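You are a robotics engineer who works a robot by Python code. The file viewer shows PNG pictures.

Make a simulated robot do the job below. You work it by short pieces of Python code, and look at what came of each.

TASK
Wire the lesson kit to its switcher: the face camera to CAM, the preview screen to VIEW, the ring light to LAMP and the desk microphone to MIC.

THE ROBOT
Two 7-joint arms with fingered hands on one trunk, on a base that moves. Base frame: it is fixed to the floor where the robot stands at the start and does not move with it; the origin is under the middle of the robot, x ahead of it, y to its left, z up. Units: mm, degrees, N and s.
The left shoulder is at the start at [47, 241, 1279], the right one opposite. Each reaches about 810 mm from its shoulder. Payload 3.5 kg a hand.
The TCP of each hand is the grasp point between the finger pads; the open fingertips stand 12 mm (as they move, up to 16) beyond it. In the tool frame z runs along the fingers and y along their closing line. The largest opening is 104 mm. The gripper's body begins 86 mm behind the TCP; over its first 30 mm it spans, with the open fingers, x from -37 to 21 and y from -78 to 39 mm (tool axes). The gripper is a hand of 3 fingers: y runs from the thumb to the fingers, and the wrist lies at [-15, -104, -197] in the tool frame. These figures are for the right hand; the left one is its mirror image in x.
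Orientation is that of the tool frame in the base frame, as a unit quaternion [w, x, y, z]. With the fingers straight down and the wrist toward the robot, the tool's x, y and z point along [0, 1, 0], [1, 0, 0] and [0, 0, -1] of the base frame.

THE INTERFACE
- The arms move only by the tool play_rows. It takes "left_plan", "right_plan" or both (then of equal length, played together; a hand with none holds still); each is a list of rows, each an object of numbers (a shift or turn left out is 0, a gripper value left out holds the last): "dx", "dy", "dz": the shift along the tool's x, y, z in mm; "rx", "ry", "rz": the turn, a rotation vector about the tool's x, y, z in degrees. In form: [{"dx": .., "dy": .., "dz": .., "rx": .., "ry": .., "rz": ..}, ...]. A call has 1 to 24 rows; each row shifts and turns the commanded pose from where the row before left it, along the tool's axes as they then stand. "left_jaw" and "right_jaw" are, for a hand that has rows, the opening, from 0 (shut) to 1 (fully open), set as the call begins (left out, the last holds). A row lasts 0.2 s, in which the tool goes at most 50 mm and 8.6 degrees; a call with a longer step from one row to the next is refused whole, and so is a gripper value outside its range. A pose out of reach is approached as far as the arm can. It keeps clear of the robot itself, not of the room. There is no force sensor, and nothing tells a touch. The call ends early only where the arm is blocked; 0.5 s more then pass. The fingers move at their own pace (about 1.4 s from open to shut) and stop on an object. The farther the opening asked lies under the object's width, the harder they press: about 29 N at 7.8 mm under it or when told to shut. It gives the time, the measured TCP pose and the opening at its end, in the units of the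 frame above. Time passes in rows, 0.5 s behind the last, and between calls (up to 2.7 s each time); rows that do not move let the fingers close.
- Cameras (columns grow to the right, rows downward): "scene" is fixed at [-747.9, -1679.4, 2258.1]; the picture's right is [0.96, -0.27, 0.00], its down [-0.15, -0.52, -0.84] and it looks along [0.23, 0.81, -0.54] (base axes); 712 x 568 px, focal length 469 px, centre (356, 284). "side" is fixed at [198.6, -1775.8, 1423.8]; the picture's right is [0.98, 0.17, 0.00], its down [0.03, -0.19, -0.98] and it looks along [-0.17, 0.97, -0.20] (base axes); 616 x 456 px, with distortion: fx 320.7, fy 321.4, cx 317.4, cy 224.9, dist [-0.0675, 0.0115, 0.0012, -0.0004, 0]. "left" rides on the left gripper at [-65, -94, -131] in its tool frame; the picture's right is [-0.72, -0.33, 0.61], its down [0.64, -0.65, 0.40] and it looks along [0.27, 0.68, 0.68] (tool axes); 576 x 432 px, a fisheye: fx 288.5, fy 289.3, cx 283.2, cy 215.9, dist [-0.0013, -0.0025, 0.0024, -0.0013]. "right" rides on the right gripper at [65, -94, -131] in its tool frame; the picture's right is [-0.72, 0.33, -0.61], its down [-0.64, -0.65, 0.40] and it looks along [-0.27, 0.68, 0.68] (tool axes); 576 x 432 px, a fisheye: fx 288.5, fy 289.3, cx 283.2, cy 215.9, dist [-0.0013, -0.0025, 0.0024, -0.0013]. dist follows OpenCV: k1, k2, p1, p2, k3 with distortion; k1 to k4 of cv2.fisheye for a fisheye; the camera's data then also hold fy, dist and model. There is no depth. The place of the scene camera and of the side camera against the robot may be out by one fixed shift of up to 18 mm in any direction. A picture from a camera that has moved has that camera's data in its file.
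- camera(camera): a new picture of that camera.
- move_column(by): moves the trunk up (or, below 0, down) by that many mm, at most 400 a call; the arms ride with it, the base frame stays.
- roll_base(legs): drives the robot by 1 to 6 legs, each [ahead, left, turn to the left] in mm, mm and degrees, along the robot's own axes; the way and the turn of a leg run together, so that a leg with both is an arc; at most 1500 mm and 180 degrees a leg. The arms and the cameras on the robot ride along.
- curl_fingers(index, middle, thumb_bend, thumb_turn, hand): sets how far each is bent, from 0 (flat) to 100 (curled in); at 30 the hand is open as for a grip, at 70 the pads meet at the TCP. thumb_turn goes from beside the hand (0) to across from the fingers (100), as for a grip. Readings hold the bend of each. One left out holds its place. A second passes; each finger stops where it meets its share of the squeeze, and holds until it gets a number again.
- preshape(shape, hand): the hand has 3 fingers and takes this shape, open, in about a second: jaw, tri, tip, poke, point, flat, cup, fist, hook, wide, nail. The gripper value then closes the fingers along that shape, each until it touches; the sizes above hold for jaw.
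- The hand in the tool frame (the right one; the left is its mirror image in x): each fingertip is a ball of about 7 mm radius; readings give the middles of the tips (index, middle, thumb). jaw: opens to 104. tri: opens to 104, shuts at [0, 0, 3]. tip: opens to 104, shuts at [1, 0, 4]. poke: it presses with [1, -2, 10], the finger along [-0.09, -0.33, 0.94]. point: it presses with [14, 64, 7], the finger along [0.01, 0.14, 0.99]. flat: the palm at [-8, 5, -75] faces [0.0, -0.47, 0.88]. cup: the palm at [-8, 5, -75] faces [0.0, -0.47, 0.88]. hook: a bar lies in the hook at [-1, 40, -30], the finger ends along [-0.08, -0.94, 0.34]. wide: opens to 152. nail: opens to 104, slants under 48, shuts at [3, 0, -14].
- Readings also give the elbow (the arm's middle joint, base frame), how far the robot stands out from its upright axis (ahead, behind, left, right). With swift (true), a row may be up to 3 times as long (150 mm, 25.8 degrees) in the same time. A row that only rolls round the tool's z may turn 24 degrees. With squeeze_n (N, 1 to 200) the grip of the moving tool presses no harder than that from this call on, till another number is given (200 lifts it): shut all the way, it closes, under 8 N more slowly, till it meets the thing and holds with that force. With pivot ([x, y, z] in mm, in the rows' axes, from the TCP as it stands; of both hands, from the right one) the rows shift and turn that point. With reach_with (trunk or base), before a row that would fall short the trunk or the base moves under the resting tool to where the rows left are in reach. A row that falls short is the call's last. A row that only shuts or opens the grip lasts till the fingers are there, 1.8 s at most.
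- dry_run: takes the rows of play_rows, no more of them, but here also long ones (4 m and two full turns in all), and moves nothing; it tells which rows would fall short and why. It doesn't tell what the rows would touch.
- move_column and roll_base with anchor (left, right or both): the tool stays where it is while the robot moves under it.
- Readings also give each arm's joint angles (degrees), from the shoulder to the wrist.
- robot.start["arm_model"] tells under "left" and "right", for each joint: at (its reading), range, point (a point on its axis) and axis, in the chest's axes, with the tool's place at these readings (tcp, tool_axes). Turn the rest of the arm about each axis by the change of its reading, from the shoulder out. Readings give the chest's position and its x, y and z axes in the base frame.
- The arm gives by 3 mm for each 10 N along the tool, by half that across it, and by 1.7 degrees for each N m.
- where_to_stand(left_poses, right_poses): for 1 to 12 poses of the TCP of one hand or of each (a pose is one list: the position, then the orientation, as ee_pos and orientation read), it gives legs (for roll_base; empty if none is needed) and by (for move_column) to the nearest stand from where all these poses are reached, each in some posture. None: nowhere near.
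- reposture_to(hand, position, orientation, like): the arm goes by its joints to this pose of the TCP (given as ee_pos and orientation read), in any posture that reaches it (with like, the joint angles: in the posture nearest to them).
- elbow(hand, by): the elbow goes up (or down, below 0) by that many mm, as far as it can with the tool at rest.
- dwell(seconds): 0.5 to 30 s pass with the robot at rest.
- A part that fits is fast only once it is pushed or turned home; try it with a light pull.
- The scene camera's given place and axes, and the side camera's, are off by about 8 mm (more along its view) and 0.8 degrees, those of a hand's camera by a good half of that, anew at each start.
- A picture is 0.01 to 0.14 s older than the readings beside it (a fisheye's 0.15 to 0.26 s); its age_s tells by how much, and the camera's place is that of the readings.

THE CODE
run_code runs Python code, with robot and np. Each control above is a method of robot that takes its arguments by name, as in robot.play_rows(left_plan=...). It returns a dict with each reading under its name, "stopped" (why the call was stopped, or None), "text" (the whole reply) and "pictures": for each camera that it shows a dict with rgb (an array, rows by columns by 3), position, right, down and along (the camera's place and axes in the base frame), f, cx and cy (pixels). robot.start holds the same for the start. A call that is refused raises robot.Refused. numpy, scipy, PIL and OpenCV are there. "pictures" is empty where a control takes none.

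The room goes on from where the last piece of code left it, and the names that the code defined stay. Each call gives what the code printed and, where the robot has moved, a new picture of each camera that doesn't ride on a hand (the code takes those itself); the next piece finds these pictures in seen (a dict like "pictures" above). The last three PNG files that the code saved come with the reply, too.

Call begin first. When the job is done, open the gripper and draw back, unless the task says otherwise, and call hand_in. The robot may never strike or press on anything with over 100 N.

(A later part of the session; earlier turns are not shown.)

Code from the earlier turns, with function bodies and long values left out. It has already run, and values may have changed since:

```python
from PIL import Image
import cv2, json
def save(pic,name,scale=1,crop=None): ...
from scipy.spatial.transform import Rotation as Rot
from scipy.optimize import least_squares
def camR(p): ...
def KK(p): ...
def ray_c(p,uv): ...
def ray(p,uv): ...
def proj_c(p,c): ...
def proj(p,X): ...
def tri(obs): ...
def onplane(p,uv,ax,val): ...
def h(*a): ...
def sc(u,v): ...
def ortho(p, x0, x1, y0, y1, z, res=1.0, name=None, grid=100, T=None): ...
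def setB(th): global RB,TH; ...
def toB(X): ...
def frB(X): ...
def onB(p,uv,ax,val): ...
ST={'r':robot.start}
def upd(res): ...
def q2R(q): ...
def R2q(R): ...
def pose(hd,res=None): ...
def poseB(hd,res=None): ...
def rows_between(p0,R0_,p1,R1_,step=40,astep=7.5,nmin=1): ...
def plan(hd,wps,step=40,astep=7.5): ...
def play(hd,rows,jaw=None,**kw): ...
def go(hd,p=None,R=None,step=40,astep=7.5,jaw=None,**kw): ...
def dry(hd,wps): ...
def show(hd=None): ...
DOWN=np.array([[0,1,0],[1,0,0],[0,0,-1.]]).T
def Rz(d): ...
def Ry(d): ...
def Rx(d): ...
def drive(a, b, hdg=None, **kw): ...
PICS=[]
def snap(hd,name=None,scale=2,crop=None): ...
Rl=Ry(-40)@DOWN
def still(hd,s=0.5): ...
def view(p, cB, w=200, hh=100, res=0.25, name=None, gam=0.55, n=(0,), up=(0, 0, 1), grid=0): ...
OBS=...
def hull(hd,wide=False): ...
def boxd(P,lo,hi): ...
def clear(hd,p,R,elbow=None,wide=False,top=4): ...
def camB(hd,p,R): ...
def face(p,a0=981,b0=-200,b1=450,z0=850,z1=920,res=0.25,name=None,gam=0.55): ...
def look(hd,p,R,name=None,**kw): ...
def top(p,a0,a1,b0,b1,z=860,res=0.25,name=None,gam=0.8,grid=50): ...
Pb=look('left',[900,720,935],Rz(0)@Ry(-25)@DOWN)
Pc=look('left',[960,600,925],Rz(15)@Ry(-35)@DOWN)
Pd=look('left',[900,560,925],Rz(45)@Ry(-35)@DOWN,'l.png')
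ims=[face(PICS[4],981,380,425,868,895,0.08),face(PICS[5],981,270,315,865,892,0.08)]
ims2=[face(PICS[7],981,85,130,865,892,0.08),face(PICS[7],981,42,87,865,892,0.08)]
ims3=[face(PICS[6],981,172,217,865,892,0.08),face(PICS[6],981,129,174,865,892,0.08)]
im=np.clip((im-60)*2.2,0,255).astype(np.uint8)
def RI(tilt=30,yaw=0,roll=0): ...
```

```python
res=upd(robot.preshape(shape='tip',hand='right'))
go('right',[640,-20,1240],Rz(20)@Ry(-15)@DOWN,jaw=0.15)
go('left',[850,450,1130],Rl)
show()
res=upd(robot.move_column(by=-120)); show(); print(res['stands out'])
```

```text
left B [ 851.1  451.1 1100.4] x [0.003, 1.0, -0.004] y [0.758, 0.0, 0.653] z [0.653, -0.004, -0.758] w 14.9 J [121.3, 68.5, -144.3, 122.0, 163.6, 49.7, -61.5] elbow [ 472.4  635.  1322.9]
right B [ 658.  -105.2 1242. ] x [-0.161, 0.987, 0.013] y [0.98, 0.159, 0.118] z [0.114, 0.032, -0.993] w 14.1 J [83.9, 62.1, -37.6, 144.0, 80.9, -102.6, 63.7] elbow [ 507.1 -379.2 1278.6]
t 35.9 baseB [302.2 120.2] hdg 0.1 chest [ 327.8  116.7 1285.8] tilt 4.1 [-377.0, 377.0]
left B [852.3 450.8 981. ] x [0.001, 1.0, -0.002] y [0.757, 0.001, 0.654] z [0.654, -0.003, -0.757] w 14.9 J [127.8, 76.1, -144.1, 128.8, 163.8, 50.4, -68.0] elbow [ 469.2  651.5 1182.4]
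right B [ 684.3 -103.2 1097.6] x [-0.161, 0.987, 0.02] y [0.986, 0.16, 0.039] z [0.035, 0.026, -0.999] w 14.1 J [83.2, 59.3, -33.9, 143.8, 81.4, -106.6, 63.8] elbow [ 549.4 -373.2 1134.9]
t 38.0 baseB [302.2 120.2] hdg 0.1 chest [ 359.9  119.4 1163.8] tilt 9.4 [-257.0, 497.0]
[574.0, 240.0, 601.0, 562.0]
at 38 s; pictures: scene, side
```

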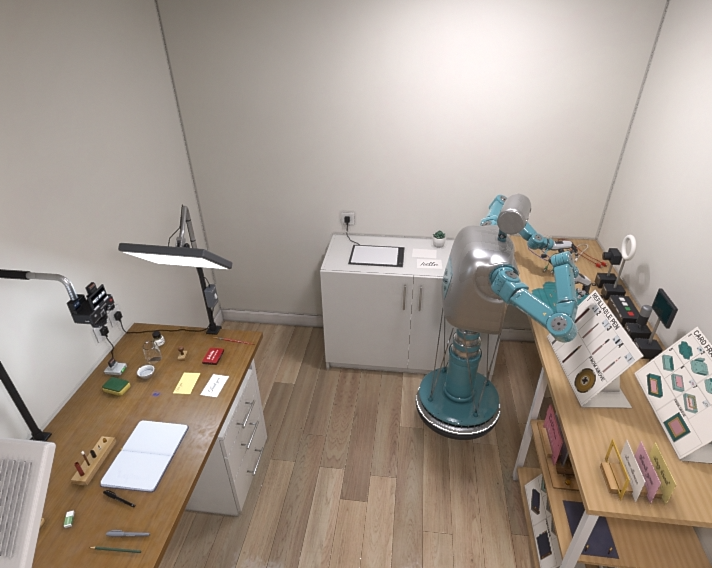

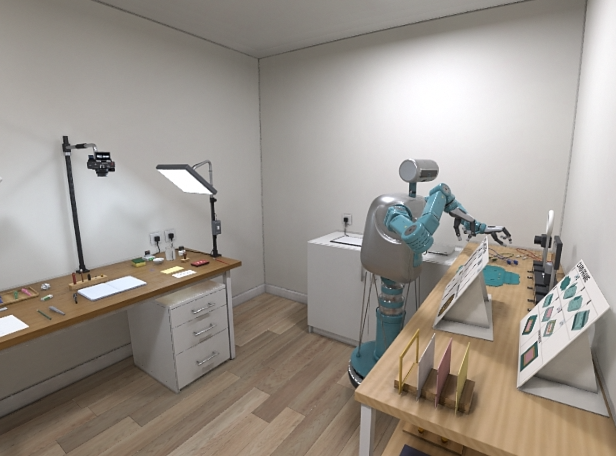

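```python
AM=robot.start['arm_model']
def chestB(res=None):
    res=res or ST['r']; return toB(res['chest position']), RB.T@np.array(res['chest axes']).T
def fk(hd,q,ch=None):
    m=AM[hd]; ch=ch or chestB(); R=np.eye(3); t=np.zeros(3); pts=[]; axs=[]
    for i in range(7):
        ax=np.array(m['axis'][i]); pt=np.array(m['point'][i])
        pts.append(R@pt+t); axs.append(R@ax)
        Ri=cv2.Rodrigues(ax/np.linalg.norm(ax)*np.radians(q[i]-m['at'][i]))[0]
        t=R@(pt-Ri@pt)+t; R=R@Ri
    p=R@np.array(m['tcp'])+t; Rt=R@np.array(m['tool_axes']).T
    c,Rc=ch
    return c+Rc@p,Rc@Rt,np.array(pts)@Rc.T+c,np.array(axs)@Rc.T
for hd in('left','right'):
    p,R,pts,_=fk(hd,ST['r'][hd+'_joint angles']); pp,RR=poseB(hd); print(p-pp,np.degrees(Rot.from_matrix(R.T@RR).as_rotvec()),pts[3]-toB(ST['r'][hd+'_elbow']),(pts[5]-pp)@RR,(pts[6]-pp)@RR)
def ik(hd,p,R,q0,ch=None,w=0.02,margin=6):
    rg=np.array(AM[hd]['range']); lo=rg[:,0]+margin; hi=rg[:,1]-margin; q0=np.clip(np.array(q0,float),lo+.01,hi-.01)
    def f(q):
        pp,RR,_,_=fk(hd,q,ch); return np.r_[pp-p,200*cv2.Rodrigues(RR@R.T)[0].ravel(),w*(q-q0)]
    def J(q):
        pp,RR,pts,axs=fk(hd,q,ch); return np.vstack([np.cross(axs,pp-pts).T*np.pi/180,200*axs.T*np.pi/180,w*np.eye(7)])
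    s=least_squares(f,q0,J,bounds=(lo,hi),max_nfev=60)
    return s.x,float(np.linalg.norm(s.fun[:6]))
def iks(hd,p,R,ch=None,n=25,seed=0):
    rg=np.array(AM[hd]['range']); rs=np.random.RandomState(seed); out=[]
    for i in range(n):
        q,e=ik(hd,np.array(p,float),R,rs.uniform(rg[:,0],rg[:,1]),ch,0.005)
        if e<1.5:
            pts=fk(hd,q,ch)[2]; out.append((float(np.min(np.minimum(q-rg[:,0],rg[:,1]-q))),q,pts[3]))
    return sorted(out,key=lambda x:-x[0])
class Short(Exception): pass
def go(hd,p=None,R=None,step=40,astep=7.5,jaw=None,tol=7,**kw):
    p0,R0_=poseB(hd)
    res=play(hd,plan(hd,[(p,R)],step,astep),jaw,**kw)
    pp,RR=poseB(hd); pt=p0 if p is None else np.array(p,float); Rt=R0_ if R is None else R
    e=np.linalg.norm(pp-pt); ea=np.degrees(Rot.from_matrix(RR.T@Rt).magnitude())
    if e>tol or ea>2.5 or res.get('stopped'):
        print(res['text'][:400]); show(hd); raise Short('off by %.1f mm %.1f deg'%(e,ea))
    return res
_play=play
def play(hd,rows,jaw=None,**kw):
    res=None
    for i in range(0,len(rows),24):
        a={hd+'_plan':rows[i:i+24]}
        if jaw is not None and i==0: a[hd+'_jaw']=jaw
        res=upd(robot.play_rows(**a,**kw))
        extra=[k for k in res if k not in robot.start]
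        if extra: print({k:res[k] for k in extra})
        if res.get('stopped') or 'short' in res['text']: 
            print(res['text'][:300]); break
    return res
for pp in ([955,402,880],[955,150,880],[955,-36,880]):
    print(pp); 
    for s in iks('left',pp,RI())[:4]: print('  ',s)
```

```text
[-0.6  2.2 -0.8] [-0.1  0.  -0. ] [-1.9 -2.5  0.1] [  17.5 -105.1 -197.2] [  17.4  -72.1 -153.2]
[-1.1  0.3  0.2] [-0.1 -0.1 -0.1] [-0.7  1.4  1.8] [ -14.8 -105.1 -197.7] [ -14.8  -72.1 -153.7]
[955, 402, 880]
   (61.822052787231875, array([ 77.9,  45.8, -71.5,  64.2, -69. ,  53.2,  82.8]), array([ 595.6,  557.8, 1084.8]))
   (56.97475909746388, array([ 71.8,  43.8, -59.3,  64.2, -77.7,  58. ,  84.6]), array([ 593.3,  551.6, 1065.2]))
   (56.38762859520894, array([ 71.2,  43.5, -58. ,  64.2, -78.7,  58.6,  84.7]), array([ 593.2,  550.7, 1062.9]))
   (51.86925813498806, array([ 90.3,  46.8, -95.1,  64.2, -50.7,  45.1,  76.6]), array([ 602.5,  560.9, 1122.4]))
[955, 150, 880]
   (42.71825577719571, array([ 79.4,  19.7, -75.2,  68.4, -99.6,  44.8, 121.4]), array([ 657. ,  436.4, 1067.6]))
   (39.82709868982827, array([ 71.9,  16.8, -60.8,  68.5,  70.6, -52.9, -61.3]), array([ 647.9,  424.1, 1036.6]))
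   (38.42170386258003, array([  97.7,   19.1, -108.6,   68.4,  -71.2,   26.3,  118.9]), array([ 672.2,  434. , 1143.1]))
   (37.9541211383022, array([  68.9,   15. ,  -54.5,   68.4, -113.7,   56.4,  117. ]), array([ 643.5,  416. , 1023.9]))
[955, -36, 880]
at 38 s; pictures: none, as the robot has not moved
```

```python
import time
def chest_at(a,b,hdg,z=1164):
    tilt=4.2+(1284-z)*5.2/120; off=27+(1284-z)*31/120
    return np.array([a,b,z])+Rz(hdg)@[off,0,0], Rz(hdg)@Ry(tilt)
for base in [(302,120,0),(340,180,0),(340,180,-20),(340,180,15)]:
    ch=chest_at(*base); print('BASE',base)
    for n,pp,RR in [('blue',[877,503,860],RI(25,-56)),('green',[762,550,860],RI(25,-120)),('white',[920,678,860],RI(20,-125)),('red',[1056,597,860],RI(25,-65)),('redN',[1056,597,865],Rz(25)@Ry(-25)@DOWN),('OUT',[955,402,880],RI(25)),('MIC',[955,64,880],RI(25))]:
        s=iks('left',pp,RR,ch,n=14); s=[x for x in s if x[2][2]>1000]
        print('  ',n,[(round(x[0]),np.round(x[1]).tolist(),np.round(x[2]).tolist()) for x in s[:2]])
```

```text
BASE (302, 120, 0)
   blue []
   green [(8, [103.0, 38.0, -135.0, 46.0, -57.0, 107.0, -40.0], [632.0, 528.0, 1156.0]), (6, [89.0, -1.0, 95.0, 46.0, 62.0, 109.0, -86.0], [676.0, 383.0, 1102.0])]
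   white []
   red []
   redN [(41, [71.0, 36.0, -60.0, 43.0, 17.0, -32.0, 58.0], [614.0, 519.0, 1052.0]), (41, [84.0, 38.0, -96.0, 43.0, 27.0, -28.0, 78.0], [624.0, 526.0, 1090.0])]
   OUT [(53, [76.0, 42.0, -64.0, 58.0, -74.0, 62.0, 85.0], [608.0, 542.0, 1077.0]), (51, [91.0, 44.0, -96.0, 58.0, -50.0, 51.0, 78.0], [615.0, 548.0, 1125.0])]
   MIC [(27, [90.0, 4.0, -93.0, 50.0, -80.0, 39.0, 121.0], [678.0, 351.0, 1110.0]), (26, [85.0, 3.0, -81.0, 50.0, -92.0, 45.0, 122.0], [674.0, 350.0, 1089.0])]
BASE (340, 180, 0)
   blue [(22, [92.0, 42.0, -103.0, 46.0, -42.0, 93.0, 23.0], [656.0, 604.0, 1122.0]), (19, [87.0, 43.0, -92.0, 46.0, -50.0, 96.0, 26.0], [653.0, 605.0, 1110.0])]
   green [(12, [106.0, 46.0, -126.0, 72.0, -60.0, 103.0, -20.0], [645.0, 621.0, 1170.0]), (9, [103.0, 47.0, -120.0, 72.0, -64.0, 106.0, -18.0], [641.0, 625.0, 1160.0])]
   white []
   red []
   redN [(64, [60.0, 41.0, -52.0, 69.0, 6.0, -49.0, 65.0], [617.0, 601.0, 1021.0]), (49, [85.0, 46.0, -98.0, 69.0, 16.0, -45.0, 92.0], [640.0, 617.0, 1100.0])]
   OUT [(52, [64.0, 41.0, -49.0, 79.0, -92.0, 63.0, 103.0], [624.0, 604.0, 1036.0]), (49, [61.0, 40.0, -44.0, 79.0, -95.0, 66.0, 103.0], [624.0, 598.0, 1026.0])]
   MIC [(21, [82.0, -2.0, -78.0, 56.0, -107.0, 47.0, 135.0], [706.0, 383.0, 1075.0]), (21, [81.0, -2.0, -77.0, 56.0, -108.0, 47.0, 135.0], [705.0, 383.0, 1073.0])]
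BASE (340, 180, -20)
   blue [(28, [81.0, 82.0, -92.0, 71.0, -45.0, 87.0, 26.0], [661.0, 632.0, 1137.0]), (21, [40.0, 78.0, -39.0, 71.0, -56.0, 94.0, 32.0], [651.0, 633.0, 1103.0])]
   green [(29, [-32.0, 118.0, -6.0, 92.0, -49.0, 84.0, -27.0], [693.0, 594.0, 1243.0]), (26, [99.0, 3.0, 112.0, 92.0, 48.0, 84.0, -102.0], [792.0, 317.0, 1150.0])]
   white []
   red []
   redN [(54, [31.0, 77.0, -40.0, 90.0, 10.0, -50.0, 90.0], [643.0, 635.0, 1090.0]), (48, [81.0, 81.0, -99.0, 90.0, 10.0, -48.0, 104.0], [661.0, 631.0, 1132.0])]
   OUT [(45, [17.0, 67.0, -6.0, 99.0, 92.0, -59.0, -74.0], [632.0, 625.0, 1048.0]), (45, [37.0, 81.0, -38.0, 99.0, -74.0, 44.0, 103.0], [644.0, 639.0, 1113.0])]
   MIC [(54, [69.0, 31.0, -64.0, 89.0, 56.0, -56.0, -26.0], [768.0, 421.0, 1036.0]), (54, [69.0, 31.0, -63.0, 89.0, 56.0, -56.0, -26.0], [768.0, 420.0, 1034.0])]
BASE (340, 180, 15)
   blue []
   green [(8, [102.0, 13.0, -135.0, 43.0, -50.0, 107.0, -34.0], [629.0, 557.0, 1153.0]), (7, [101.0, 14.0, -132.0, 43.0, -53.0, 108.0, -33.0], [628.0, 559.0, 1150.0])]
   white []
   red []
   redN [(35, [75.0, 12.0, -64.0, 37.0, 9.0, -36.0, 61.0], [613.0, 541.0, 1050.0]), (35, [83.0, 14.0, -91.0, 37.0, 22.0, -34.0, 75.0], [619.0, 549.0, 1076.0])]
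   OUT [(41, [91.0, 18.0, -95.0, 52.0, -55.0, 50.0, 85.0], [618.0, 572.0, 1117.0]), (41, [84.0, 18.0, -77.0, 52.0, -73.0, 57.0, 89.0], [613.0, 569.0, 1087.0])]
   MIC []
at 38 s; pictures: none, as the robot has not moved
```

```python
D=seen['side']; save(D,'v.png',4,(330,140,590,370))
for b in(0,120,240): print(b,onB(D,(419,262),1,b),onB(D,(417,280),1,b),onB(D,(362,262),1,b),onB(D,(412,340),1,b))
print(proj(D,frB([[570,120,855],[570,0,855],[570,240,855],[302,120,855]])))
```

```text
0 [472.3   0.  924.8] [468.5   0.  828.3] [160.9   0.  872.2] [465.9  -0.  487.9]
120 [443.5 120.  886.7] [439.5 120.  782.9] [108.3 120.  830.1] [436.6 120.  416.4]
240 [414.7 240.  848.6] [410.4 240.  737.4] [ 55.7 240.  788. ] [407.4 240.  345. ]
[[442.6 271.7]
 [437.8 278.7]
 [446.9 265.4]
 [393.6 263.4]]
at 38 s; pictures: v.png
```

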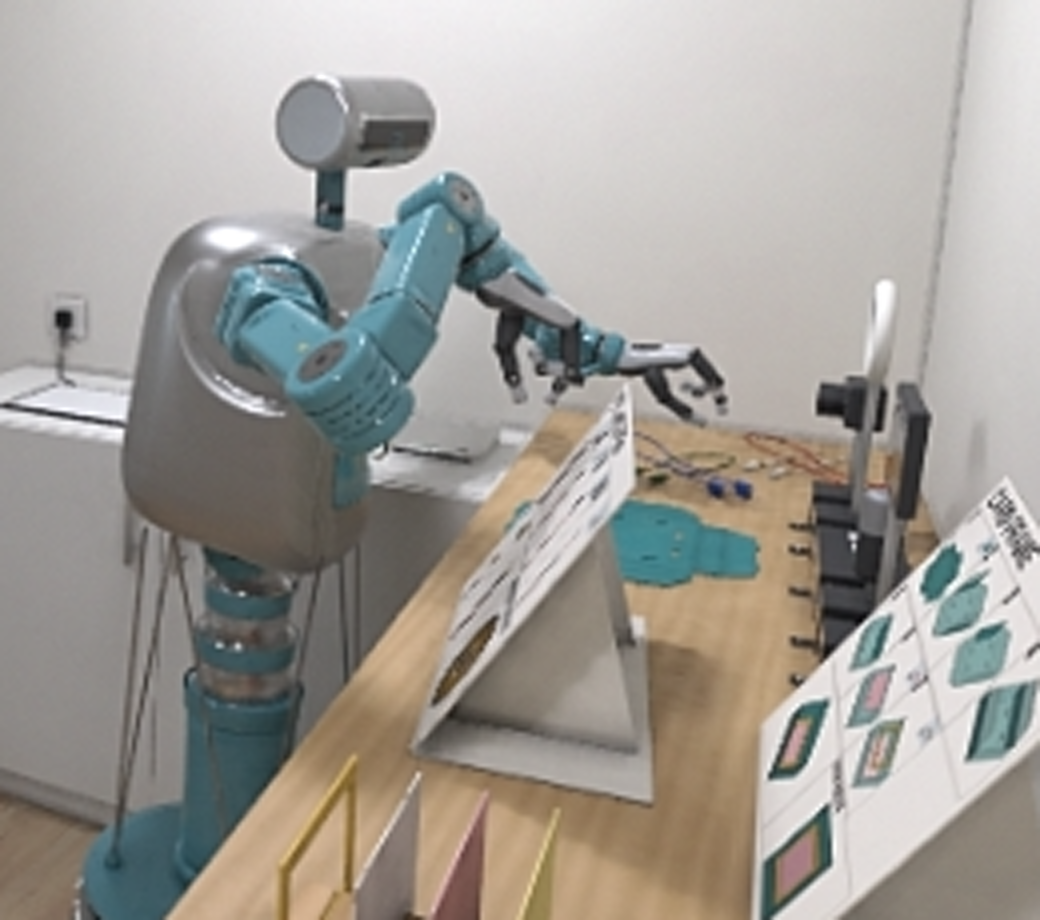

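```python
def repost(hd,p,R,like=None):
    a=dict(hand=hd,position=[float(v) for v in frB(p)],orientation=R2q(RB@R))
    if like is not None: a['like']=[float(v) for v in like]
    res=upd(robot.reposture_to(**a)); return res
res=drive(302,180); res=drive(328,180,-15); print(res['stopped']); show()
for s in iks('left',[820,480,1050],RI(25,-20))[:8]: print(s)
```

```text
None
left B [949.1 354.6 979.8] x [0.263, 0.965, -0.002] y [0.733, -0.198, 0.65] z [0.627, -0.173, -0.76] w 14.9 J [127.7, 75.9, -144.1, 128.7, 163.9, 50.5, -68.0] elbow [ 632.3  646.6 1181.5]
right B [ 640.6 -134.1 1097. ] x [0.104, 0.994, 0.024] y [0.994, -0.105, 0.038] z [0.04, 0.02, -0.999] w 14.1 J [82.9, 59.5, -33.8, 144.0, 81.3, -106.3, 63.8] elbow [ 440.  -358.6 1137.2]
t 40.8 baseB [329.6 179.2] hdg -14.9 chest [ 387.2  163.9 1164.4] tilt 9.4 [-258.0, 496.0]
(36.99568145752458, array([ 40.3, 109.6, -31.9, 107. , -33.2,  66.2,  72.2]), array([ 520.9,  676.4, 1248.6]))
(36.86364035682219, array([ 98.4,  98.3, -75.1, 107. , -49.7,  78.1,  86.3]), array([ 531.9,  687.2, 1169.1]))
(26.7080677658835, array([ 60.9, 102.3, -44.3, 107. , 137.3, -72.2, -99.6]), array([ 524.7,  685.5, 1205.5]))
(25.826052774877773, array([-40.2,  81.4,  68.8, 107. , 125.4, -83.2, -89.7]), array([ 539.9,  684.9, 1141.3]))
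(23.363266384466, array([ 22.2, 123.6, -28.8, 107. , -13.4,  59.3,  54.3]), array([ 526.4,  643.4, 1318.7]))
(20.447292008215896, array([ 19.4, 126.6, -29.3, 107. ,  -8.8,  58.6,  50.2]), array([ 529.5,  634.1, 1331.6]))
(18.379832588884483, array([ 17.5, 128.6, -29.7, 107. ,  -5.6,  58.3,  47.3]), array([ 532.1,  627.1, 1340.3]))
(14.12713824319762, array([  15.1,   67.7,   30.3,  107. ,  112.1, -100.9,  -80.1]), array([ 576.1,  656.9, 1063.4]))
at 41 s; pictures: scene, side
```

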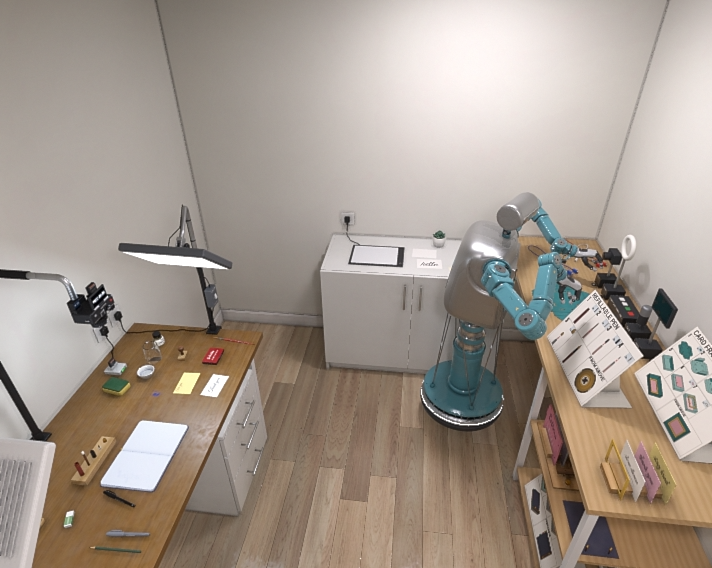

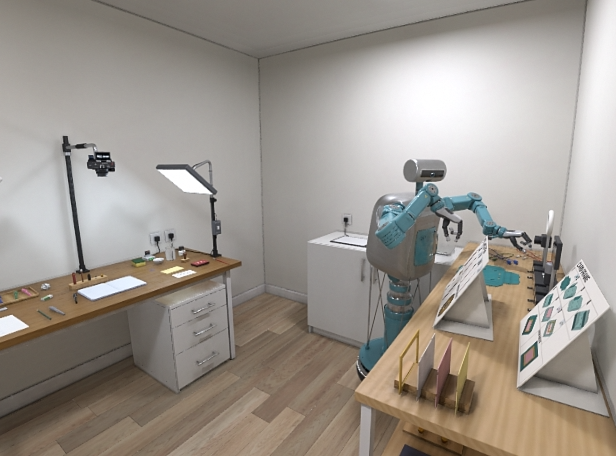

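```python
p,R=poseB('left'); print(clear('left',p,R))
go('left',[860,400,975]); show('left')
def jpath(hd,q1,n=13,q0=None):
    q0=np.array(ST['r'][hd+'_joint angles'] if q0 is None else q0)
    for t in np.linspace(0,1,n):
        p,R,pts,_=fk(hd,q0+(np.array(q1)-q0)*t); print(round(t,2),p,pts[3],clear(hd,p,R,pts[3],top=2),[ (k,round(boxd(p,*v))) for k,v in OBS.items() if boxd(p,*v)<60])
q1,e=ik('left',np.array([830,520,1030.]),RI(25,-20),[98,90,-75,100,-50,78,86]); print(q1,e); jpath('left',q1)
```

```text
[('camhead', (9, 10)), ('cstalk', (65, 10)), ('ring', (66, 7)), ('rstalk', (73, 10))]
{"left joints allow a turn about the tool's z of": [250.0, 0.0]}
left B [862.9 400.6 974.8] x [0.264, 0.964, -0.001] y [0.731, -0.2, 0.652] z [0.629, -0.173, -0.758] w 14.9 J [110.4, 101.8, -128.7, 143.5, 158.6, 44.0, -81.9] elbow [ 510.6  690.3 1135.8]
t 42.5 baseB [329.7 179.2] hdg -14.9 chest [ 386.8  164.5 1164.6] tilt 9.4 [-258.0, 496.0]
[ 96.8  99.  -77.8  99.4 -48.6  80.3  77.1] 0.0009675844510391004
0.0 [861.9 400.9 974.9] [ 511.9  690.4 1136.2] [('camhead', (95, 10)), ('table', (103, 11))] []
0.08 [ 897.3  420.7 1037.5] [ 513.6  690.4 1139. ] [('camhead', (68, 10)), ('ring', (121, 10))] []
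0.17 [ 912.2  430.2 1104.3] [ 515.2  690.3 1141.8] [('camhead', (78, 11)), ('ring', (121, 10))] []
0.25 [ 907.1  428.4 1166.1] [ 516.8  690.2 1144.6] [('camhead', (104, 11)), ('ring', (131, 10))] []
0.33 [ 886.   416.4 1213.9] [ 518.3  690.1 1147.4] [('plant', (136, 'fore')), ('ring', (140, 11))] []
0.42 [ 855.3  397.7 1241. ] [ 519.8  690.  1150.1] [('plant', (139, 'fore')), ('ring', (156, 11))] []
0.5 [ 822.8  377.6 1244.2] [ 521.2  689.8 1152.8] [('plant', (142, 'fore')), ('lwall', (167, 'fore'))] []
0.58 [ 796.2  362.5 1224.7] [ 522.5  689.7 1155.5] [('plant', (145, 'fore')), ('lwall', (167, 'fore'))] []
0.67 [ 780.9  358.8 1187.6] [ 523.8  689.5 1158.2] [('plant', (148, 'fore')), ('lwall', (168, 'fore'))] []
0.75 [ 779.4  371.5 1140.9] [ 525.   689.2 1160.8] [('plant', (151, 'fore')), ('lwall', (168, 'fore'))] []
0.83 [ 790.3  403.3 1093.7] [ 526.2  689.  1163.4] [('plant', (154, 'fore')), ('camhead', (161, 9))] []
0.92 [ 809.2  453.8 1054.7] [ 527.3  688.8 1165.9] [('camhead', (150, 11)), ('plant', (156, 'fore'))] []
1.0 [ 830.  520. 1030.] [ 528.3  688.5 1168.3] [('camhead', (158, 8)), ('plant', (159, 'fore'))] []
at 43 s; pictures: scene, side
```

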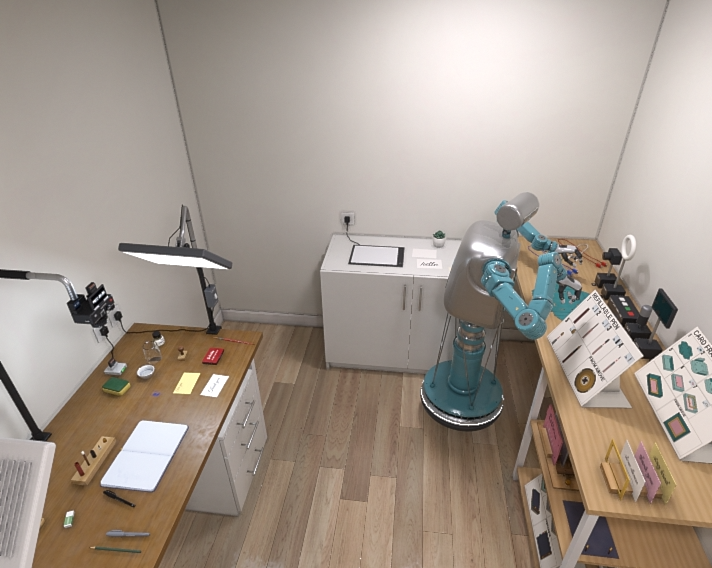

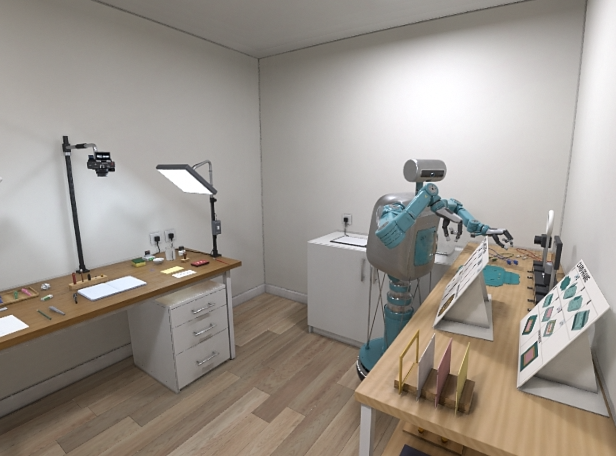

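```python
def jgo(hd,q1,n=2):
    q0=np.array(ST['r'][hd+'_joint angles'])
    for t in np.linspace(0,1,n+1)[1:]:
        q=q0+(np.array(q1)-q0)*t; p,R,_,_=fk(hd,q); res=repost(hd,p,R,q)
        print(np.round(q),ST['r'][hd+'_joint angles'])
        if res['stopped']: raise Short(res['stopped'])
def play(hd,rows,jaw=None,**kw):
    res=None
    for i in range(0,len(rows),24):
        a={hd+'_plan':rows[i:i+24]}
        if jaw is not None and i==0: a[hd+'_jaw']=jaw
        res=upd(robot.play_rows(**a,**kw))
        extra=[k for k in res if k not in robot.start and 'joints allow' not in k]
        if extra: print({k:res[k] for k in extra})
        if res.get('stopped') or 'short' in res['text']: 
            print(res['text'][:300]); break
    return res
jgo('left',q1,3); show('left')
look('left',[880,400,930],RI(25),'l.png'); show('left')
```

```text
[ 106.  101. -112.  129.   90.   56.  -29.] [105.5, 100.5, -112.5, 128.1, 88.8, 56.9, -28.2]
[101. 100. -95. 114.  20.  68.  24.] [101.4, 99.7, -95.1, 114.0, 20.6, 68.4, 23.9]
[ 97.  99. -78.  99. -49.  80.  77.] [90.4, 99.6, -71.2, 99.7, -47.4, 80.2, 77.1]
left B [ 828.1  519.4 1035.3] x [0.851, -0.308, 0.425] y [-0.341, -0.94, 0.0] z [0.399, -0.145, -0.905] w 14.9 J [90.4, 99.6, -71.2, 99.7, -47.4, 80.2, 77.1] elbow [ 525.4  686.8 1171.3]
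t 49.4 baseB [329.7 179.2] hdg -14.9 chest [ 386.8  163.6 1163.1] tilt 9.4 [-258.0, 496.0]
12 pos [880.5 399.3 929. ] elbow [ 585.7  669.4 1147.1] [('table', (78, 11)), ('camhead', (89, 8))] camoff [ -63.4  -93.3 -131.3]
left B [880.5 399.3 929. ] x [0.905, -0.003, 0.426] y [-0.004, -1.0, 0.002] z [0.426, -0.003, -0.905] w 14.9 J [79.1, 87.0, -78.0, 114.2, -75.2, 42.1, 114.1] elbow [ 585.7  669.4 1147.1]
t 51.9 baseB [329.7 179.2] hdg -14.9 chest [ 386.9  163.5 1163.1] tilt 9.4 [-258.0, 496.0]
at 52 s; pictures: scene, side, l.png
```

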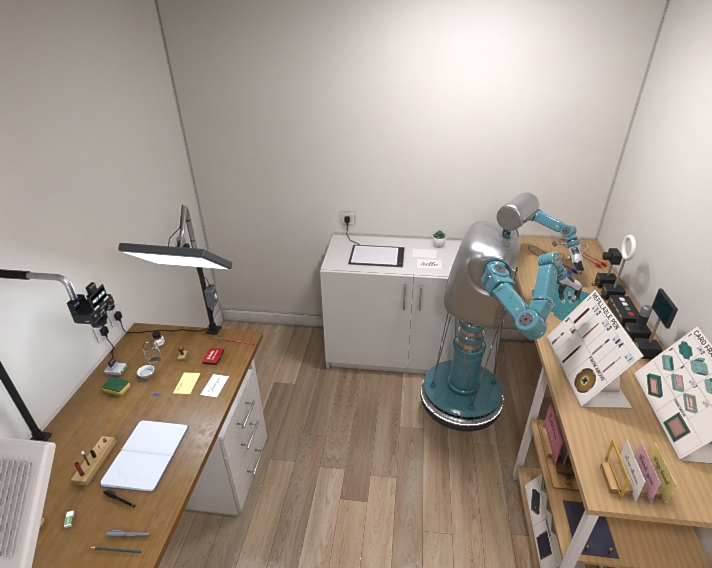

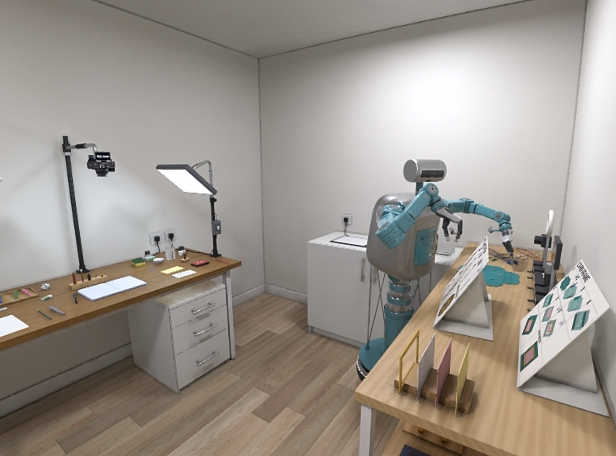

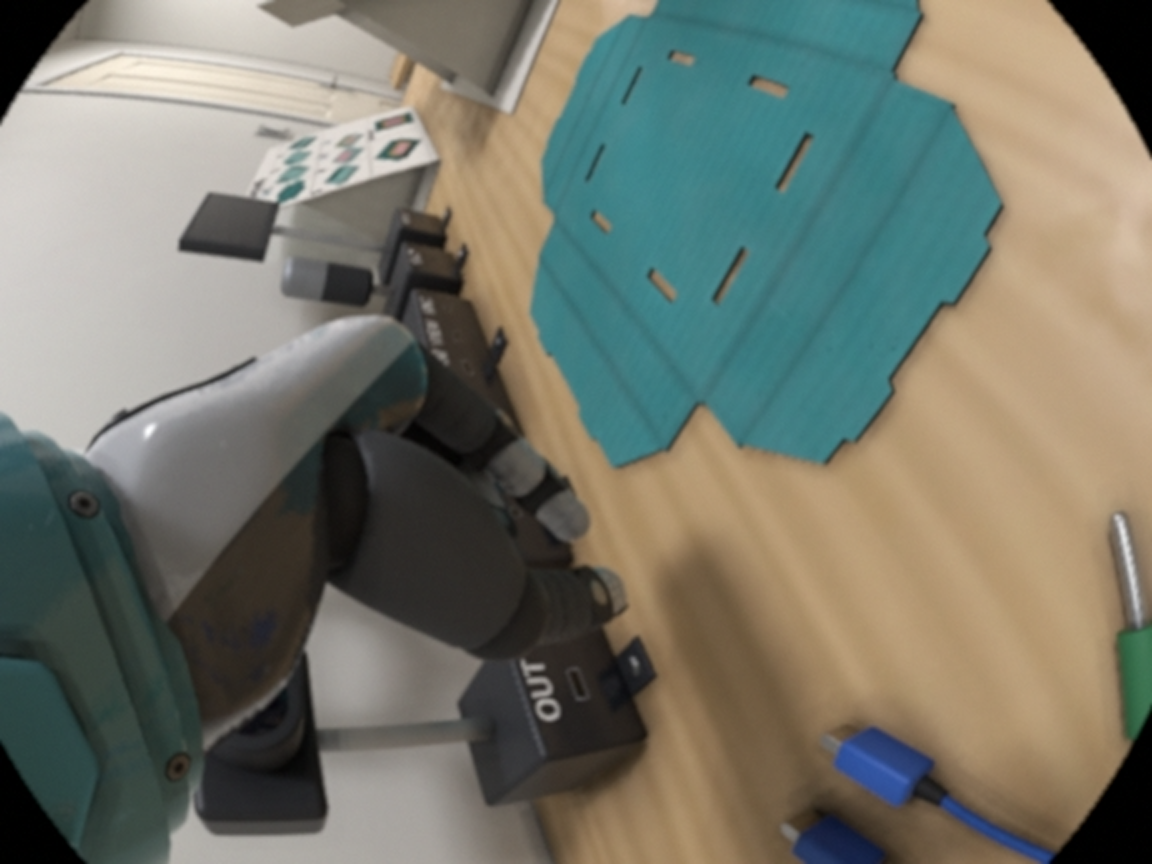

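```python
Q=[]
for pp,RR in [([930,330,900],RI(30)),([930,225,900],RI(25)),([900,130,920],RI(35,20)),([920,60,900],RI(20)),([900,100,940],RI(35,50))]:
    print(clear('left',pp,RR)); print(dry('left',[(pp,RR)])[:120])
    Q.append(look('left',pp,RR))
show()
Image.fromarray(np.vstack([np.hstack([Q[0]['rgb'],Q[1]['rgb']]),np.hstack([Q[3]['rgb'],Q[4]['rgb']])])).save('l.png')
```

```text
[('table', (48, 11)), ('cambox', (50, 11)), ('lampbox', (51, 10)), ('camhead', (55, 4))]
every row is in reach
left fingertips at the last pose, as now bent (base frame): [[983.0, -56.0, 897.0], [973.0, -32.0,
13 pos [930.8 330.1 900.2] elbow [ 652.8  630.1 1130.9] [('table', (49, 11)), ('cambox', (49, 11))] camoff [ -66.6  -94.7 -132.1]
[('lampbox', (48, 11)), ('table', (49, 11)), ('sw', (50, 10)), ('camhead', (67, 2))]
every row is in reach
left fingertips at the last pose, as now bent (base frame): [[942.0, -153.0, 897.0], [937.0, -131.
14 pos [929.1 227.2 899.5] elbow [ 708.7  565.6 1113.3] [('table', (49, 11)), ('lampbox', (49, 11))] camoff [ -65.8  -94.4 -131. ]
[('table', (67, 11)), ('sw', (77, 10)), ('micbox', (125, 10)), ('lampbox', (135, 11))]
every row is in reach
left fingertips at the last pose, as now bent (base frame): [[884.0, -232.0, 918.0], [863.0, -213.
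15 pos [898.8 129.1 918.2] elbow [703.8 442.  979.3] [('table', (66, 11)), ('sw', (78, 10))] camoff [ -63.9  -92.7 -131.5]
[('table', (50, 11)), ('sw', (56, 11)), ('micbox', (67, 10)), ('mic', (83, 8))]
every row is in reach
left fingertips at the last pose, as now bent (base frame): [[873.0, -303.0, 900.0], [871.0, -283.
16 pos [921.3  60.2 904.6] elbow [ 727.2  389.5 1004.4] [('table', (54, 11)), ('sw', (55, 11))] camoff [ -66.5  -94.6 -131.2]
[('sw', (72, 10)), ('table', (87, 11)), ('board13_', (88, 3)), ('board14_', (88, 3))]
left hand would fall short: row 2, 3 (row 2: joint 5, 7 at its end (1 is at the shoulder); short by 5.0 mm and 5.0 degre
{'left hand out of reach, approached as far as the arm can': 'row 5 (row 5: joint 5, 7 at its end (1 is at the shoulder); short by 8.0 mm and 8.0 degrees)'}
t: 59.7
left_ee_pos: [876.1, -263.7, 925.3]
left_orientation: [-0.028, 0.969, 0.05, 0.242]
left_width: 14.9
left_shape: tip
left_bend: [63.0, 93.0, 64.0, 100.0]
left_fingertips: [[-0.5, 13.5, 4.1], [9.7, -3.8, -46.5], [-0.3, -15.9, 3.0]]
left_joint angles: [56.8, 9.8, -44.5, 99.7, -163.4, 89.2, 173.
t: 59.7
left_ee_pos: [876.1, -263.7, 925.3]
left_orientation: [-0.028, 0.969, 0.05, 0.242]
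left_width: 14.9
left_shape: tip
left_bend: [63.0, 93.0, 64.0, 100.0]
left_fingertips: [[-0.5, 13.5, 4.1], [9.7, -3.8, -46.5], [-0.3, -15.9, 3.0]]
left_joint angles: [56.8, 9.8, -44.5, 99.7, -163.4, 89.2, 173.1]
left_elbow: [785.8, 70.2, 973.8]
left hand out of reach, approached as far as the arm can: row 5 
left B [911.1  83.7 925.3] x [0.783, 0.406, 0.471] y [0.474, -0.88, -0.03] z [0.403, 0.247, -0.881] w 14.9 J [56.8, 9.8, -44.5, 99.7, -163.4, 89.2, 173.1] elbow [702.3 359.5 973.8]
t 59.7 baseB [329.7 179.2] hdg -14.9 chest [ 385.3  163.4 1164. ] tilt 9.4 [-258.0, 496.0]
Traceback (most recent call last):
  File "code23", line 5, in <module>
    Q.append(look('left',pp,RR))
             ~~~~^^^^^^^^^^^^^^
  File "code11", line 3, in look
    res=go(hd,p,R,**kw); still(hd); P=snap(hd,name); pp,RR=poseB(hd)
  File "code17", line 39, in go
    print(res['text'][:400]); show(hd); raise Short('off by %.1f mm %.1f deg'%(e,ea))
                                        ^^^^^^^^^^^^^^^^^^^^^^^^^^^^^^^^^^^^^^^^^^^^^
Short: off by 24.6 mm 22.7 deg
at 60 s; pictures: scene, side
```

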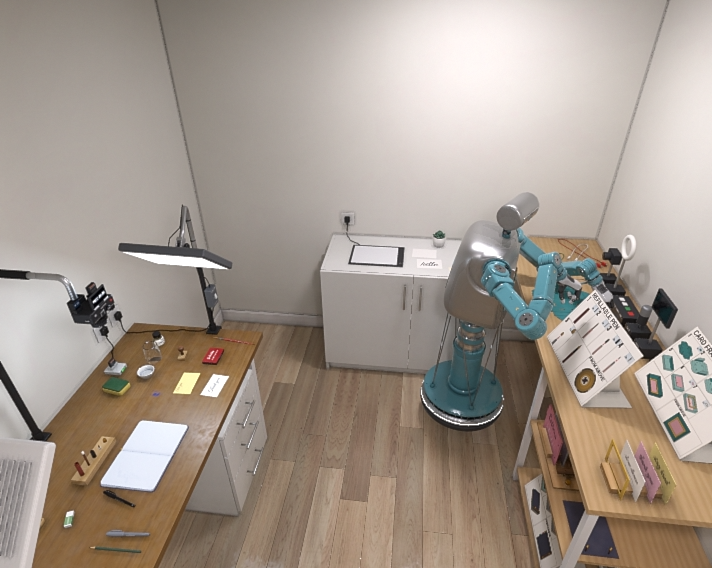

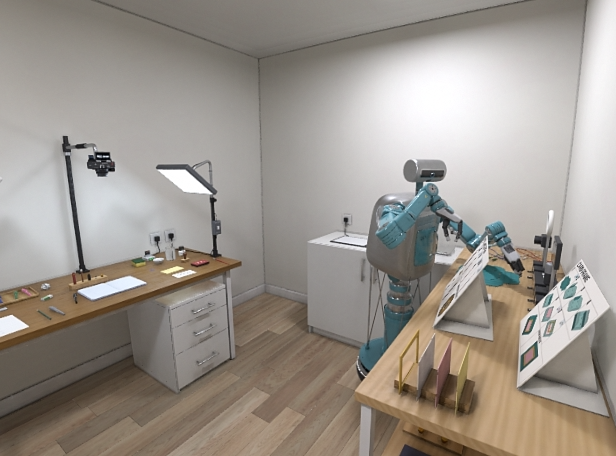

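```python
def go(hd,p=None,R=None,step=40,astep=7.5,jaw=None,tol=7,chk=True,**kw):
    p0,R0_=poseB(hd); pt=p0 if p is None else np.array(p,float); Rt=R0_ if R is None else R
    rows=plan(hd,[(p,R)],step,astep)
    if chk and (np.linalg.norm(pt-p0)>25 or Rot.from_matrix(R0_.T@Rt).magnitude()>0.1):
        t=robot.dry_run(**{hd+'_plan':rows if len(rows)<=24 else plan(hd,[(p,R)],60,12)})['text']
        if not t.startswith('every row'): raise Short('not run: '+t[:400])
    res=play(hd,rows,jaw,**kw)
    pp,RR=poseB(hd)
    e=np.linalg.norm(pp-pt); ea=np.degrees(Rot.from_matrix(RR.T@Rt).magnitude())
    if e>tol or ea>2.5 or res.get('stopped'):
        show(hd); raise Short('off by %.1f mm %.1f deg'%(e,ea))
    return res
go('left',[900,200,950],RI(25)); show('left')
res=upd(robot.elbow(hand='left',by=120)); show('left')
go('left',[860,480,980],RI(25,-15)); show('left')
Image.fromarray(np.vstack([np.hstack([Q[0]['rgb'],Q[1]['rgb']]),np.hstack([Q[2]['rgb'],Q[3]['rgb']])])).save('l.png')
```

```text
left B [899.1 197.7 950.3] x [0.905, -0.001, 0.426] y [-0.002, -1.0, 0.002] z [0.426, -0.003, -0.905] w 14.9 J [49.9, 33.2, -26.9, 112.2, -122.6, 83.1, 140.9] elbow [687.1 493.1 981.1]
t 60.9 baseB [329.7 179.2] hdg -14.9 chest [ 385.4  163.5 1164. ] tilt 9.4 [-258.0, 496.0]
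left B [899.2 197.5 950.2] x [0.906, -0.002, 0.424] y [-0.001, -1.0, -0.001] z [0.424, 0.0, -0.906] w 14.9 J [79.4, 52.7, -69.6, 112.2, -108.9, 55.5, 155.5] elbow [ 714.5  557.4 1099.9]
t 62.3 baseB [329.7 179.2] hdg -14.9 chest [ 385.6  163.6 1163.5] tilt 9.4 [-258.0, 496.0]
left B [860.3 484.7 980.4] x [0.874, -0.235, 0.425] y [-0.259, -0.966, -0.002] z [0.411, -0.108, -0.905] w 14.9 J [71.0, 95.5, -62.9, 102.1, -49.8, 64.1, 79.2] elbow [ 549.3  681.7 1172. ]
t 64.6 baseB [329.7 179.2] hdg -14.9 chest [ 386.2  163.1 1163.6] tilt 9.5 [-258.0, 496.0]
at 65 s; pictures: scene, side, l.png
```

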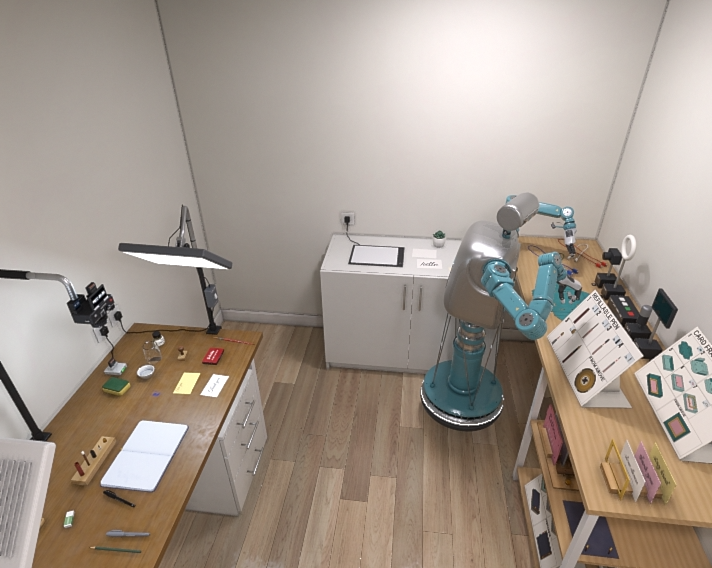

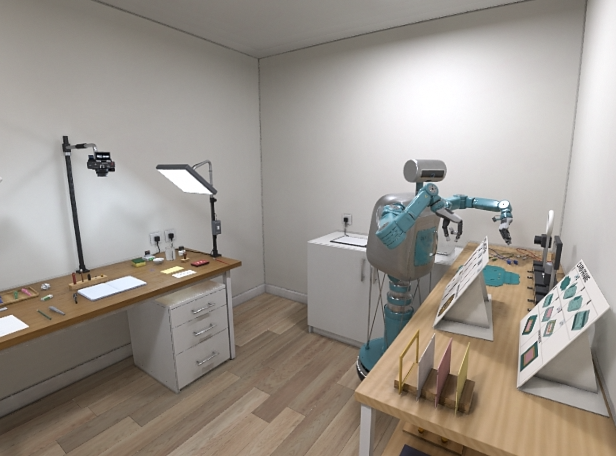

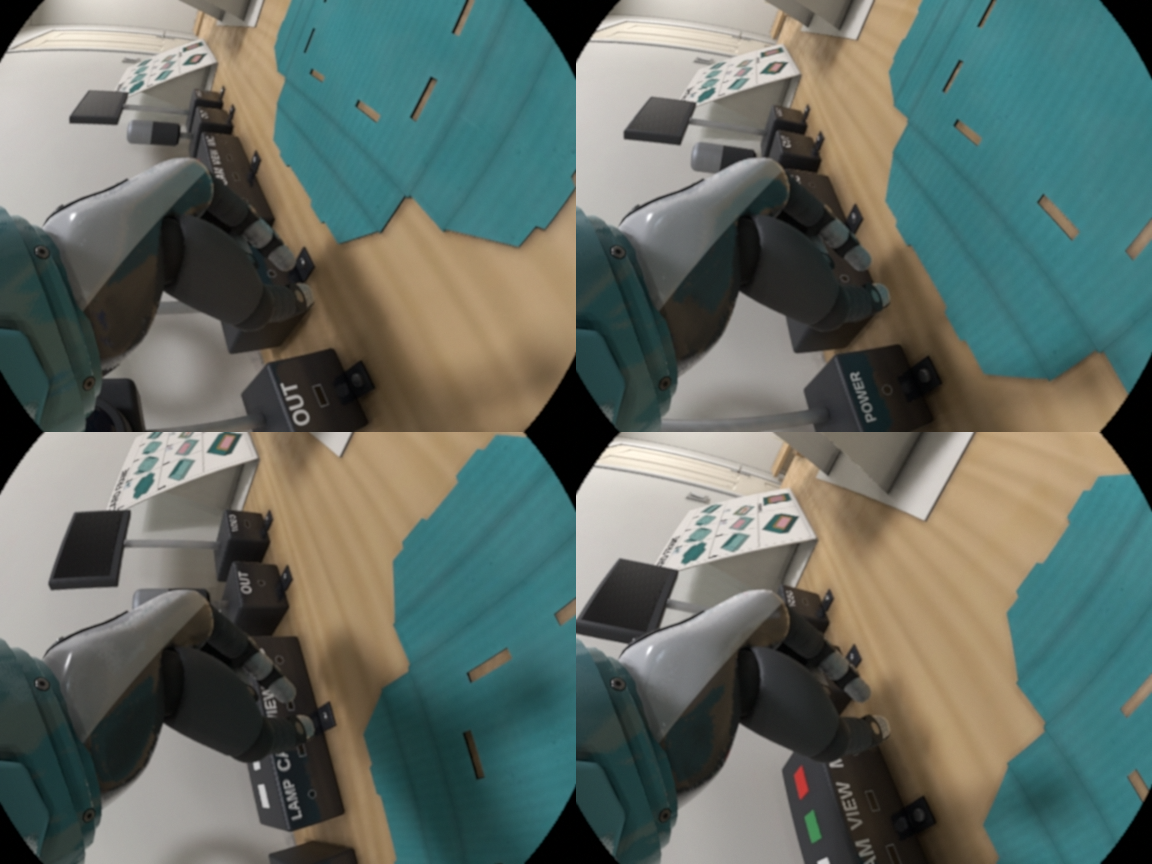

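```python
from scipy.ndimage import gaussian_filter
from matplotlib.path import Path as MPath
```

```text
Traceback (most recent call last):
  File "code25", line 3, in <module>
    from matplotlib.path import Path as MPath
ModuleNotFoundError: No module named 'matplotlib'
at 65 s; pictures: none, as the robot has not moved
```

```python
from scipy.ndimage import gaussian_filter
def mkmask(poly):
    m=np.ones((432,576),np.uint8); cv2.fillPoly(m,[(np.array(poly)/2).astype(np.int32)],0)
    yy,xx=np.mgrid[:432,:576]; m[np.hypot(xx-283.2,yy-215.9)>316]=0; return m
MASK={'left':mkmask([(0,405),(85,445),(250,350),(370,308),(425,338),(600,505),(637,600),(600,635),(500,668),(325,600),(305,690),(210,750),(180,864),(0,864)]),
      'right':mkmask([(1152,385),(1100,405),(915,315),(775,277),(728,298),(545,470),(505,570),(540,610),(640,640),(835,570),(900,690),(990,770),(1000,864),(1152,864)])}
PR=snap('right','r.png')
FE={}
def addf(n,X,kind,w,hh,ref=None): FE[n]=dict(X=np.array(X,float),kind=kind,w=w,h=hh,ref=ref)
for n,b,w,ref in [('wOUT',402,38,4),('wPOWER',293.6,42,5),('wLAMP',195,39,6),('wCAM',151.6,38,6),('wVIEW',108,40,7),('wMIC',64,34,7),('wMOUT',-37,38,15),('wVIDEO',-146,42,15)]:
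    addf(n,[981,b,898],'face',w,15,ref)
SOCK={'OUT':(402,'hdmi'),'POWER':(293.5,'dc'),'LAMP':(195,'dc'),'CAM':(151.5,'hdmi'),'VIEW':(108,'hdmi'),'MIC':(64,'jack'),'MOUT':(-37,'jack'),'VIDEO':(-146,'hdmi')}
for n,(b,k) in SOCK.items(): addf(n,[981,b,879],'face',24 if k=='hdmi' else 16,14 if k=='hdmi' else 16,k)
for i,(a,b) in enumerate([(834,278),(833,197),(808,318),(805,158),(751,318),(749,159),(724,279),(723,198)]):
    addf('slot%d'%i,[a,b,854],'top',40 if i in(0,1,6,7) else 20,20 if i in(0,1,6,7) else 40,0)
for i,b in enumerate([189,149,109,69]): addf('btn%d'%i,[1022,b,908],'top',34,30,0)
Image.fromarray(np.vstack([face(PICS[i],b0=-200,b1=250,res=0.4) for i in (15,16,1)]+[top(PICS[i],990,1060,-200,250,908,0.4,grid=0) for i in (0,1)])).save('v.png')
```

```text
at 65 s; pictures: r.png, v.png
```

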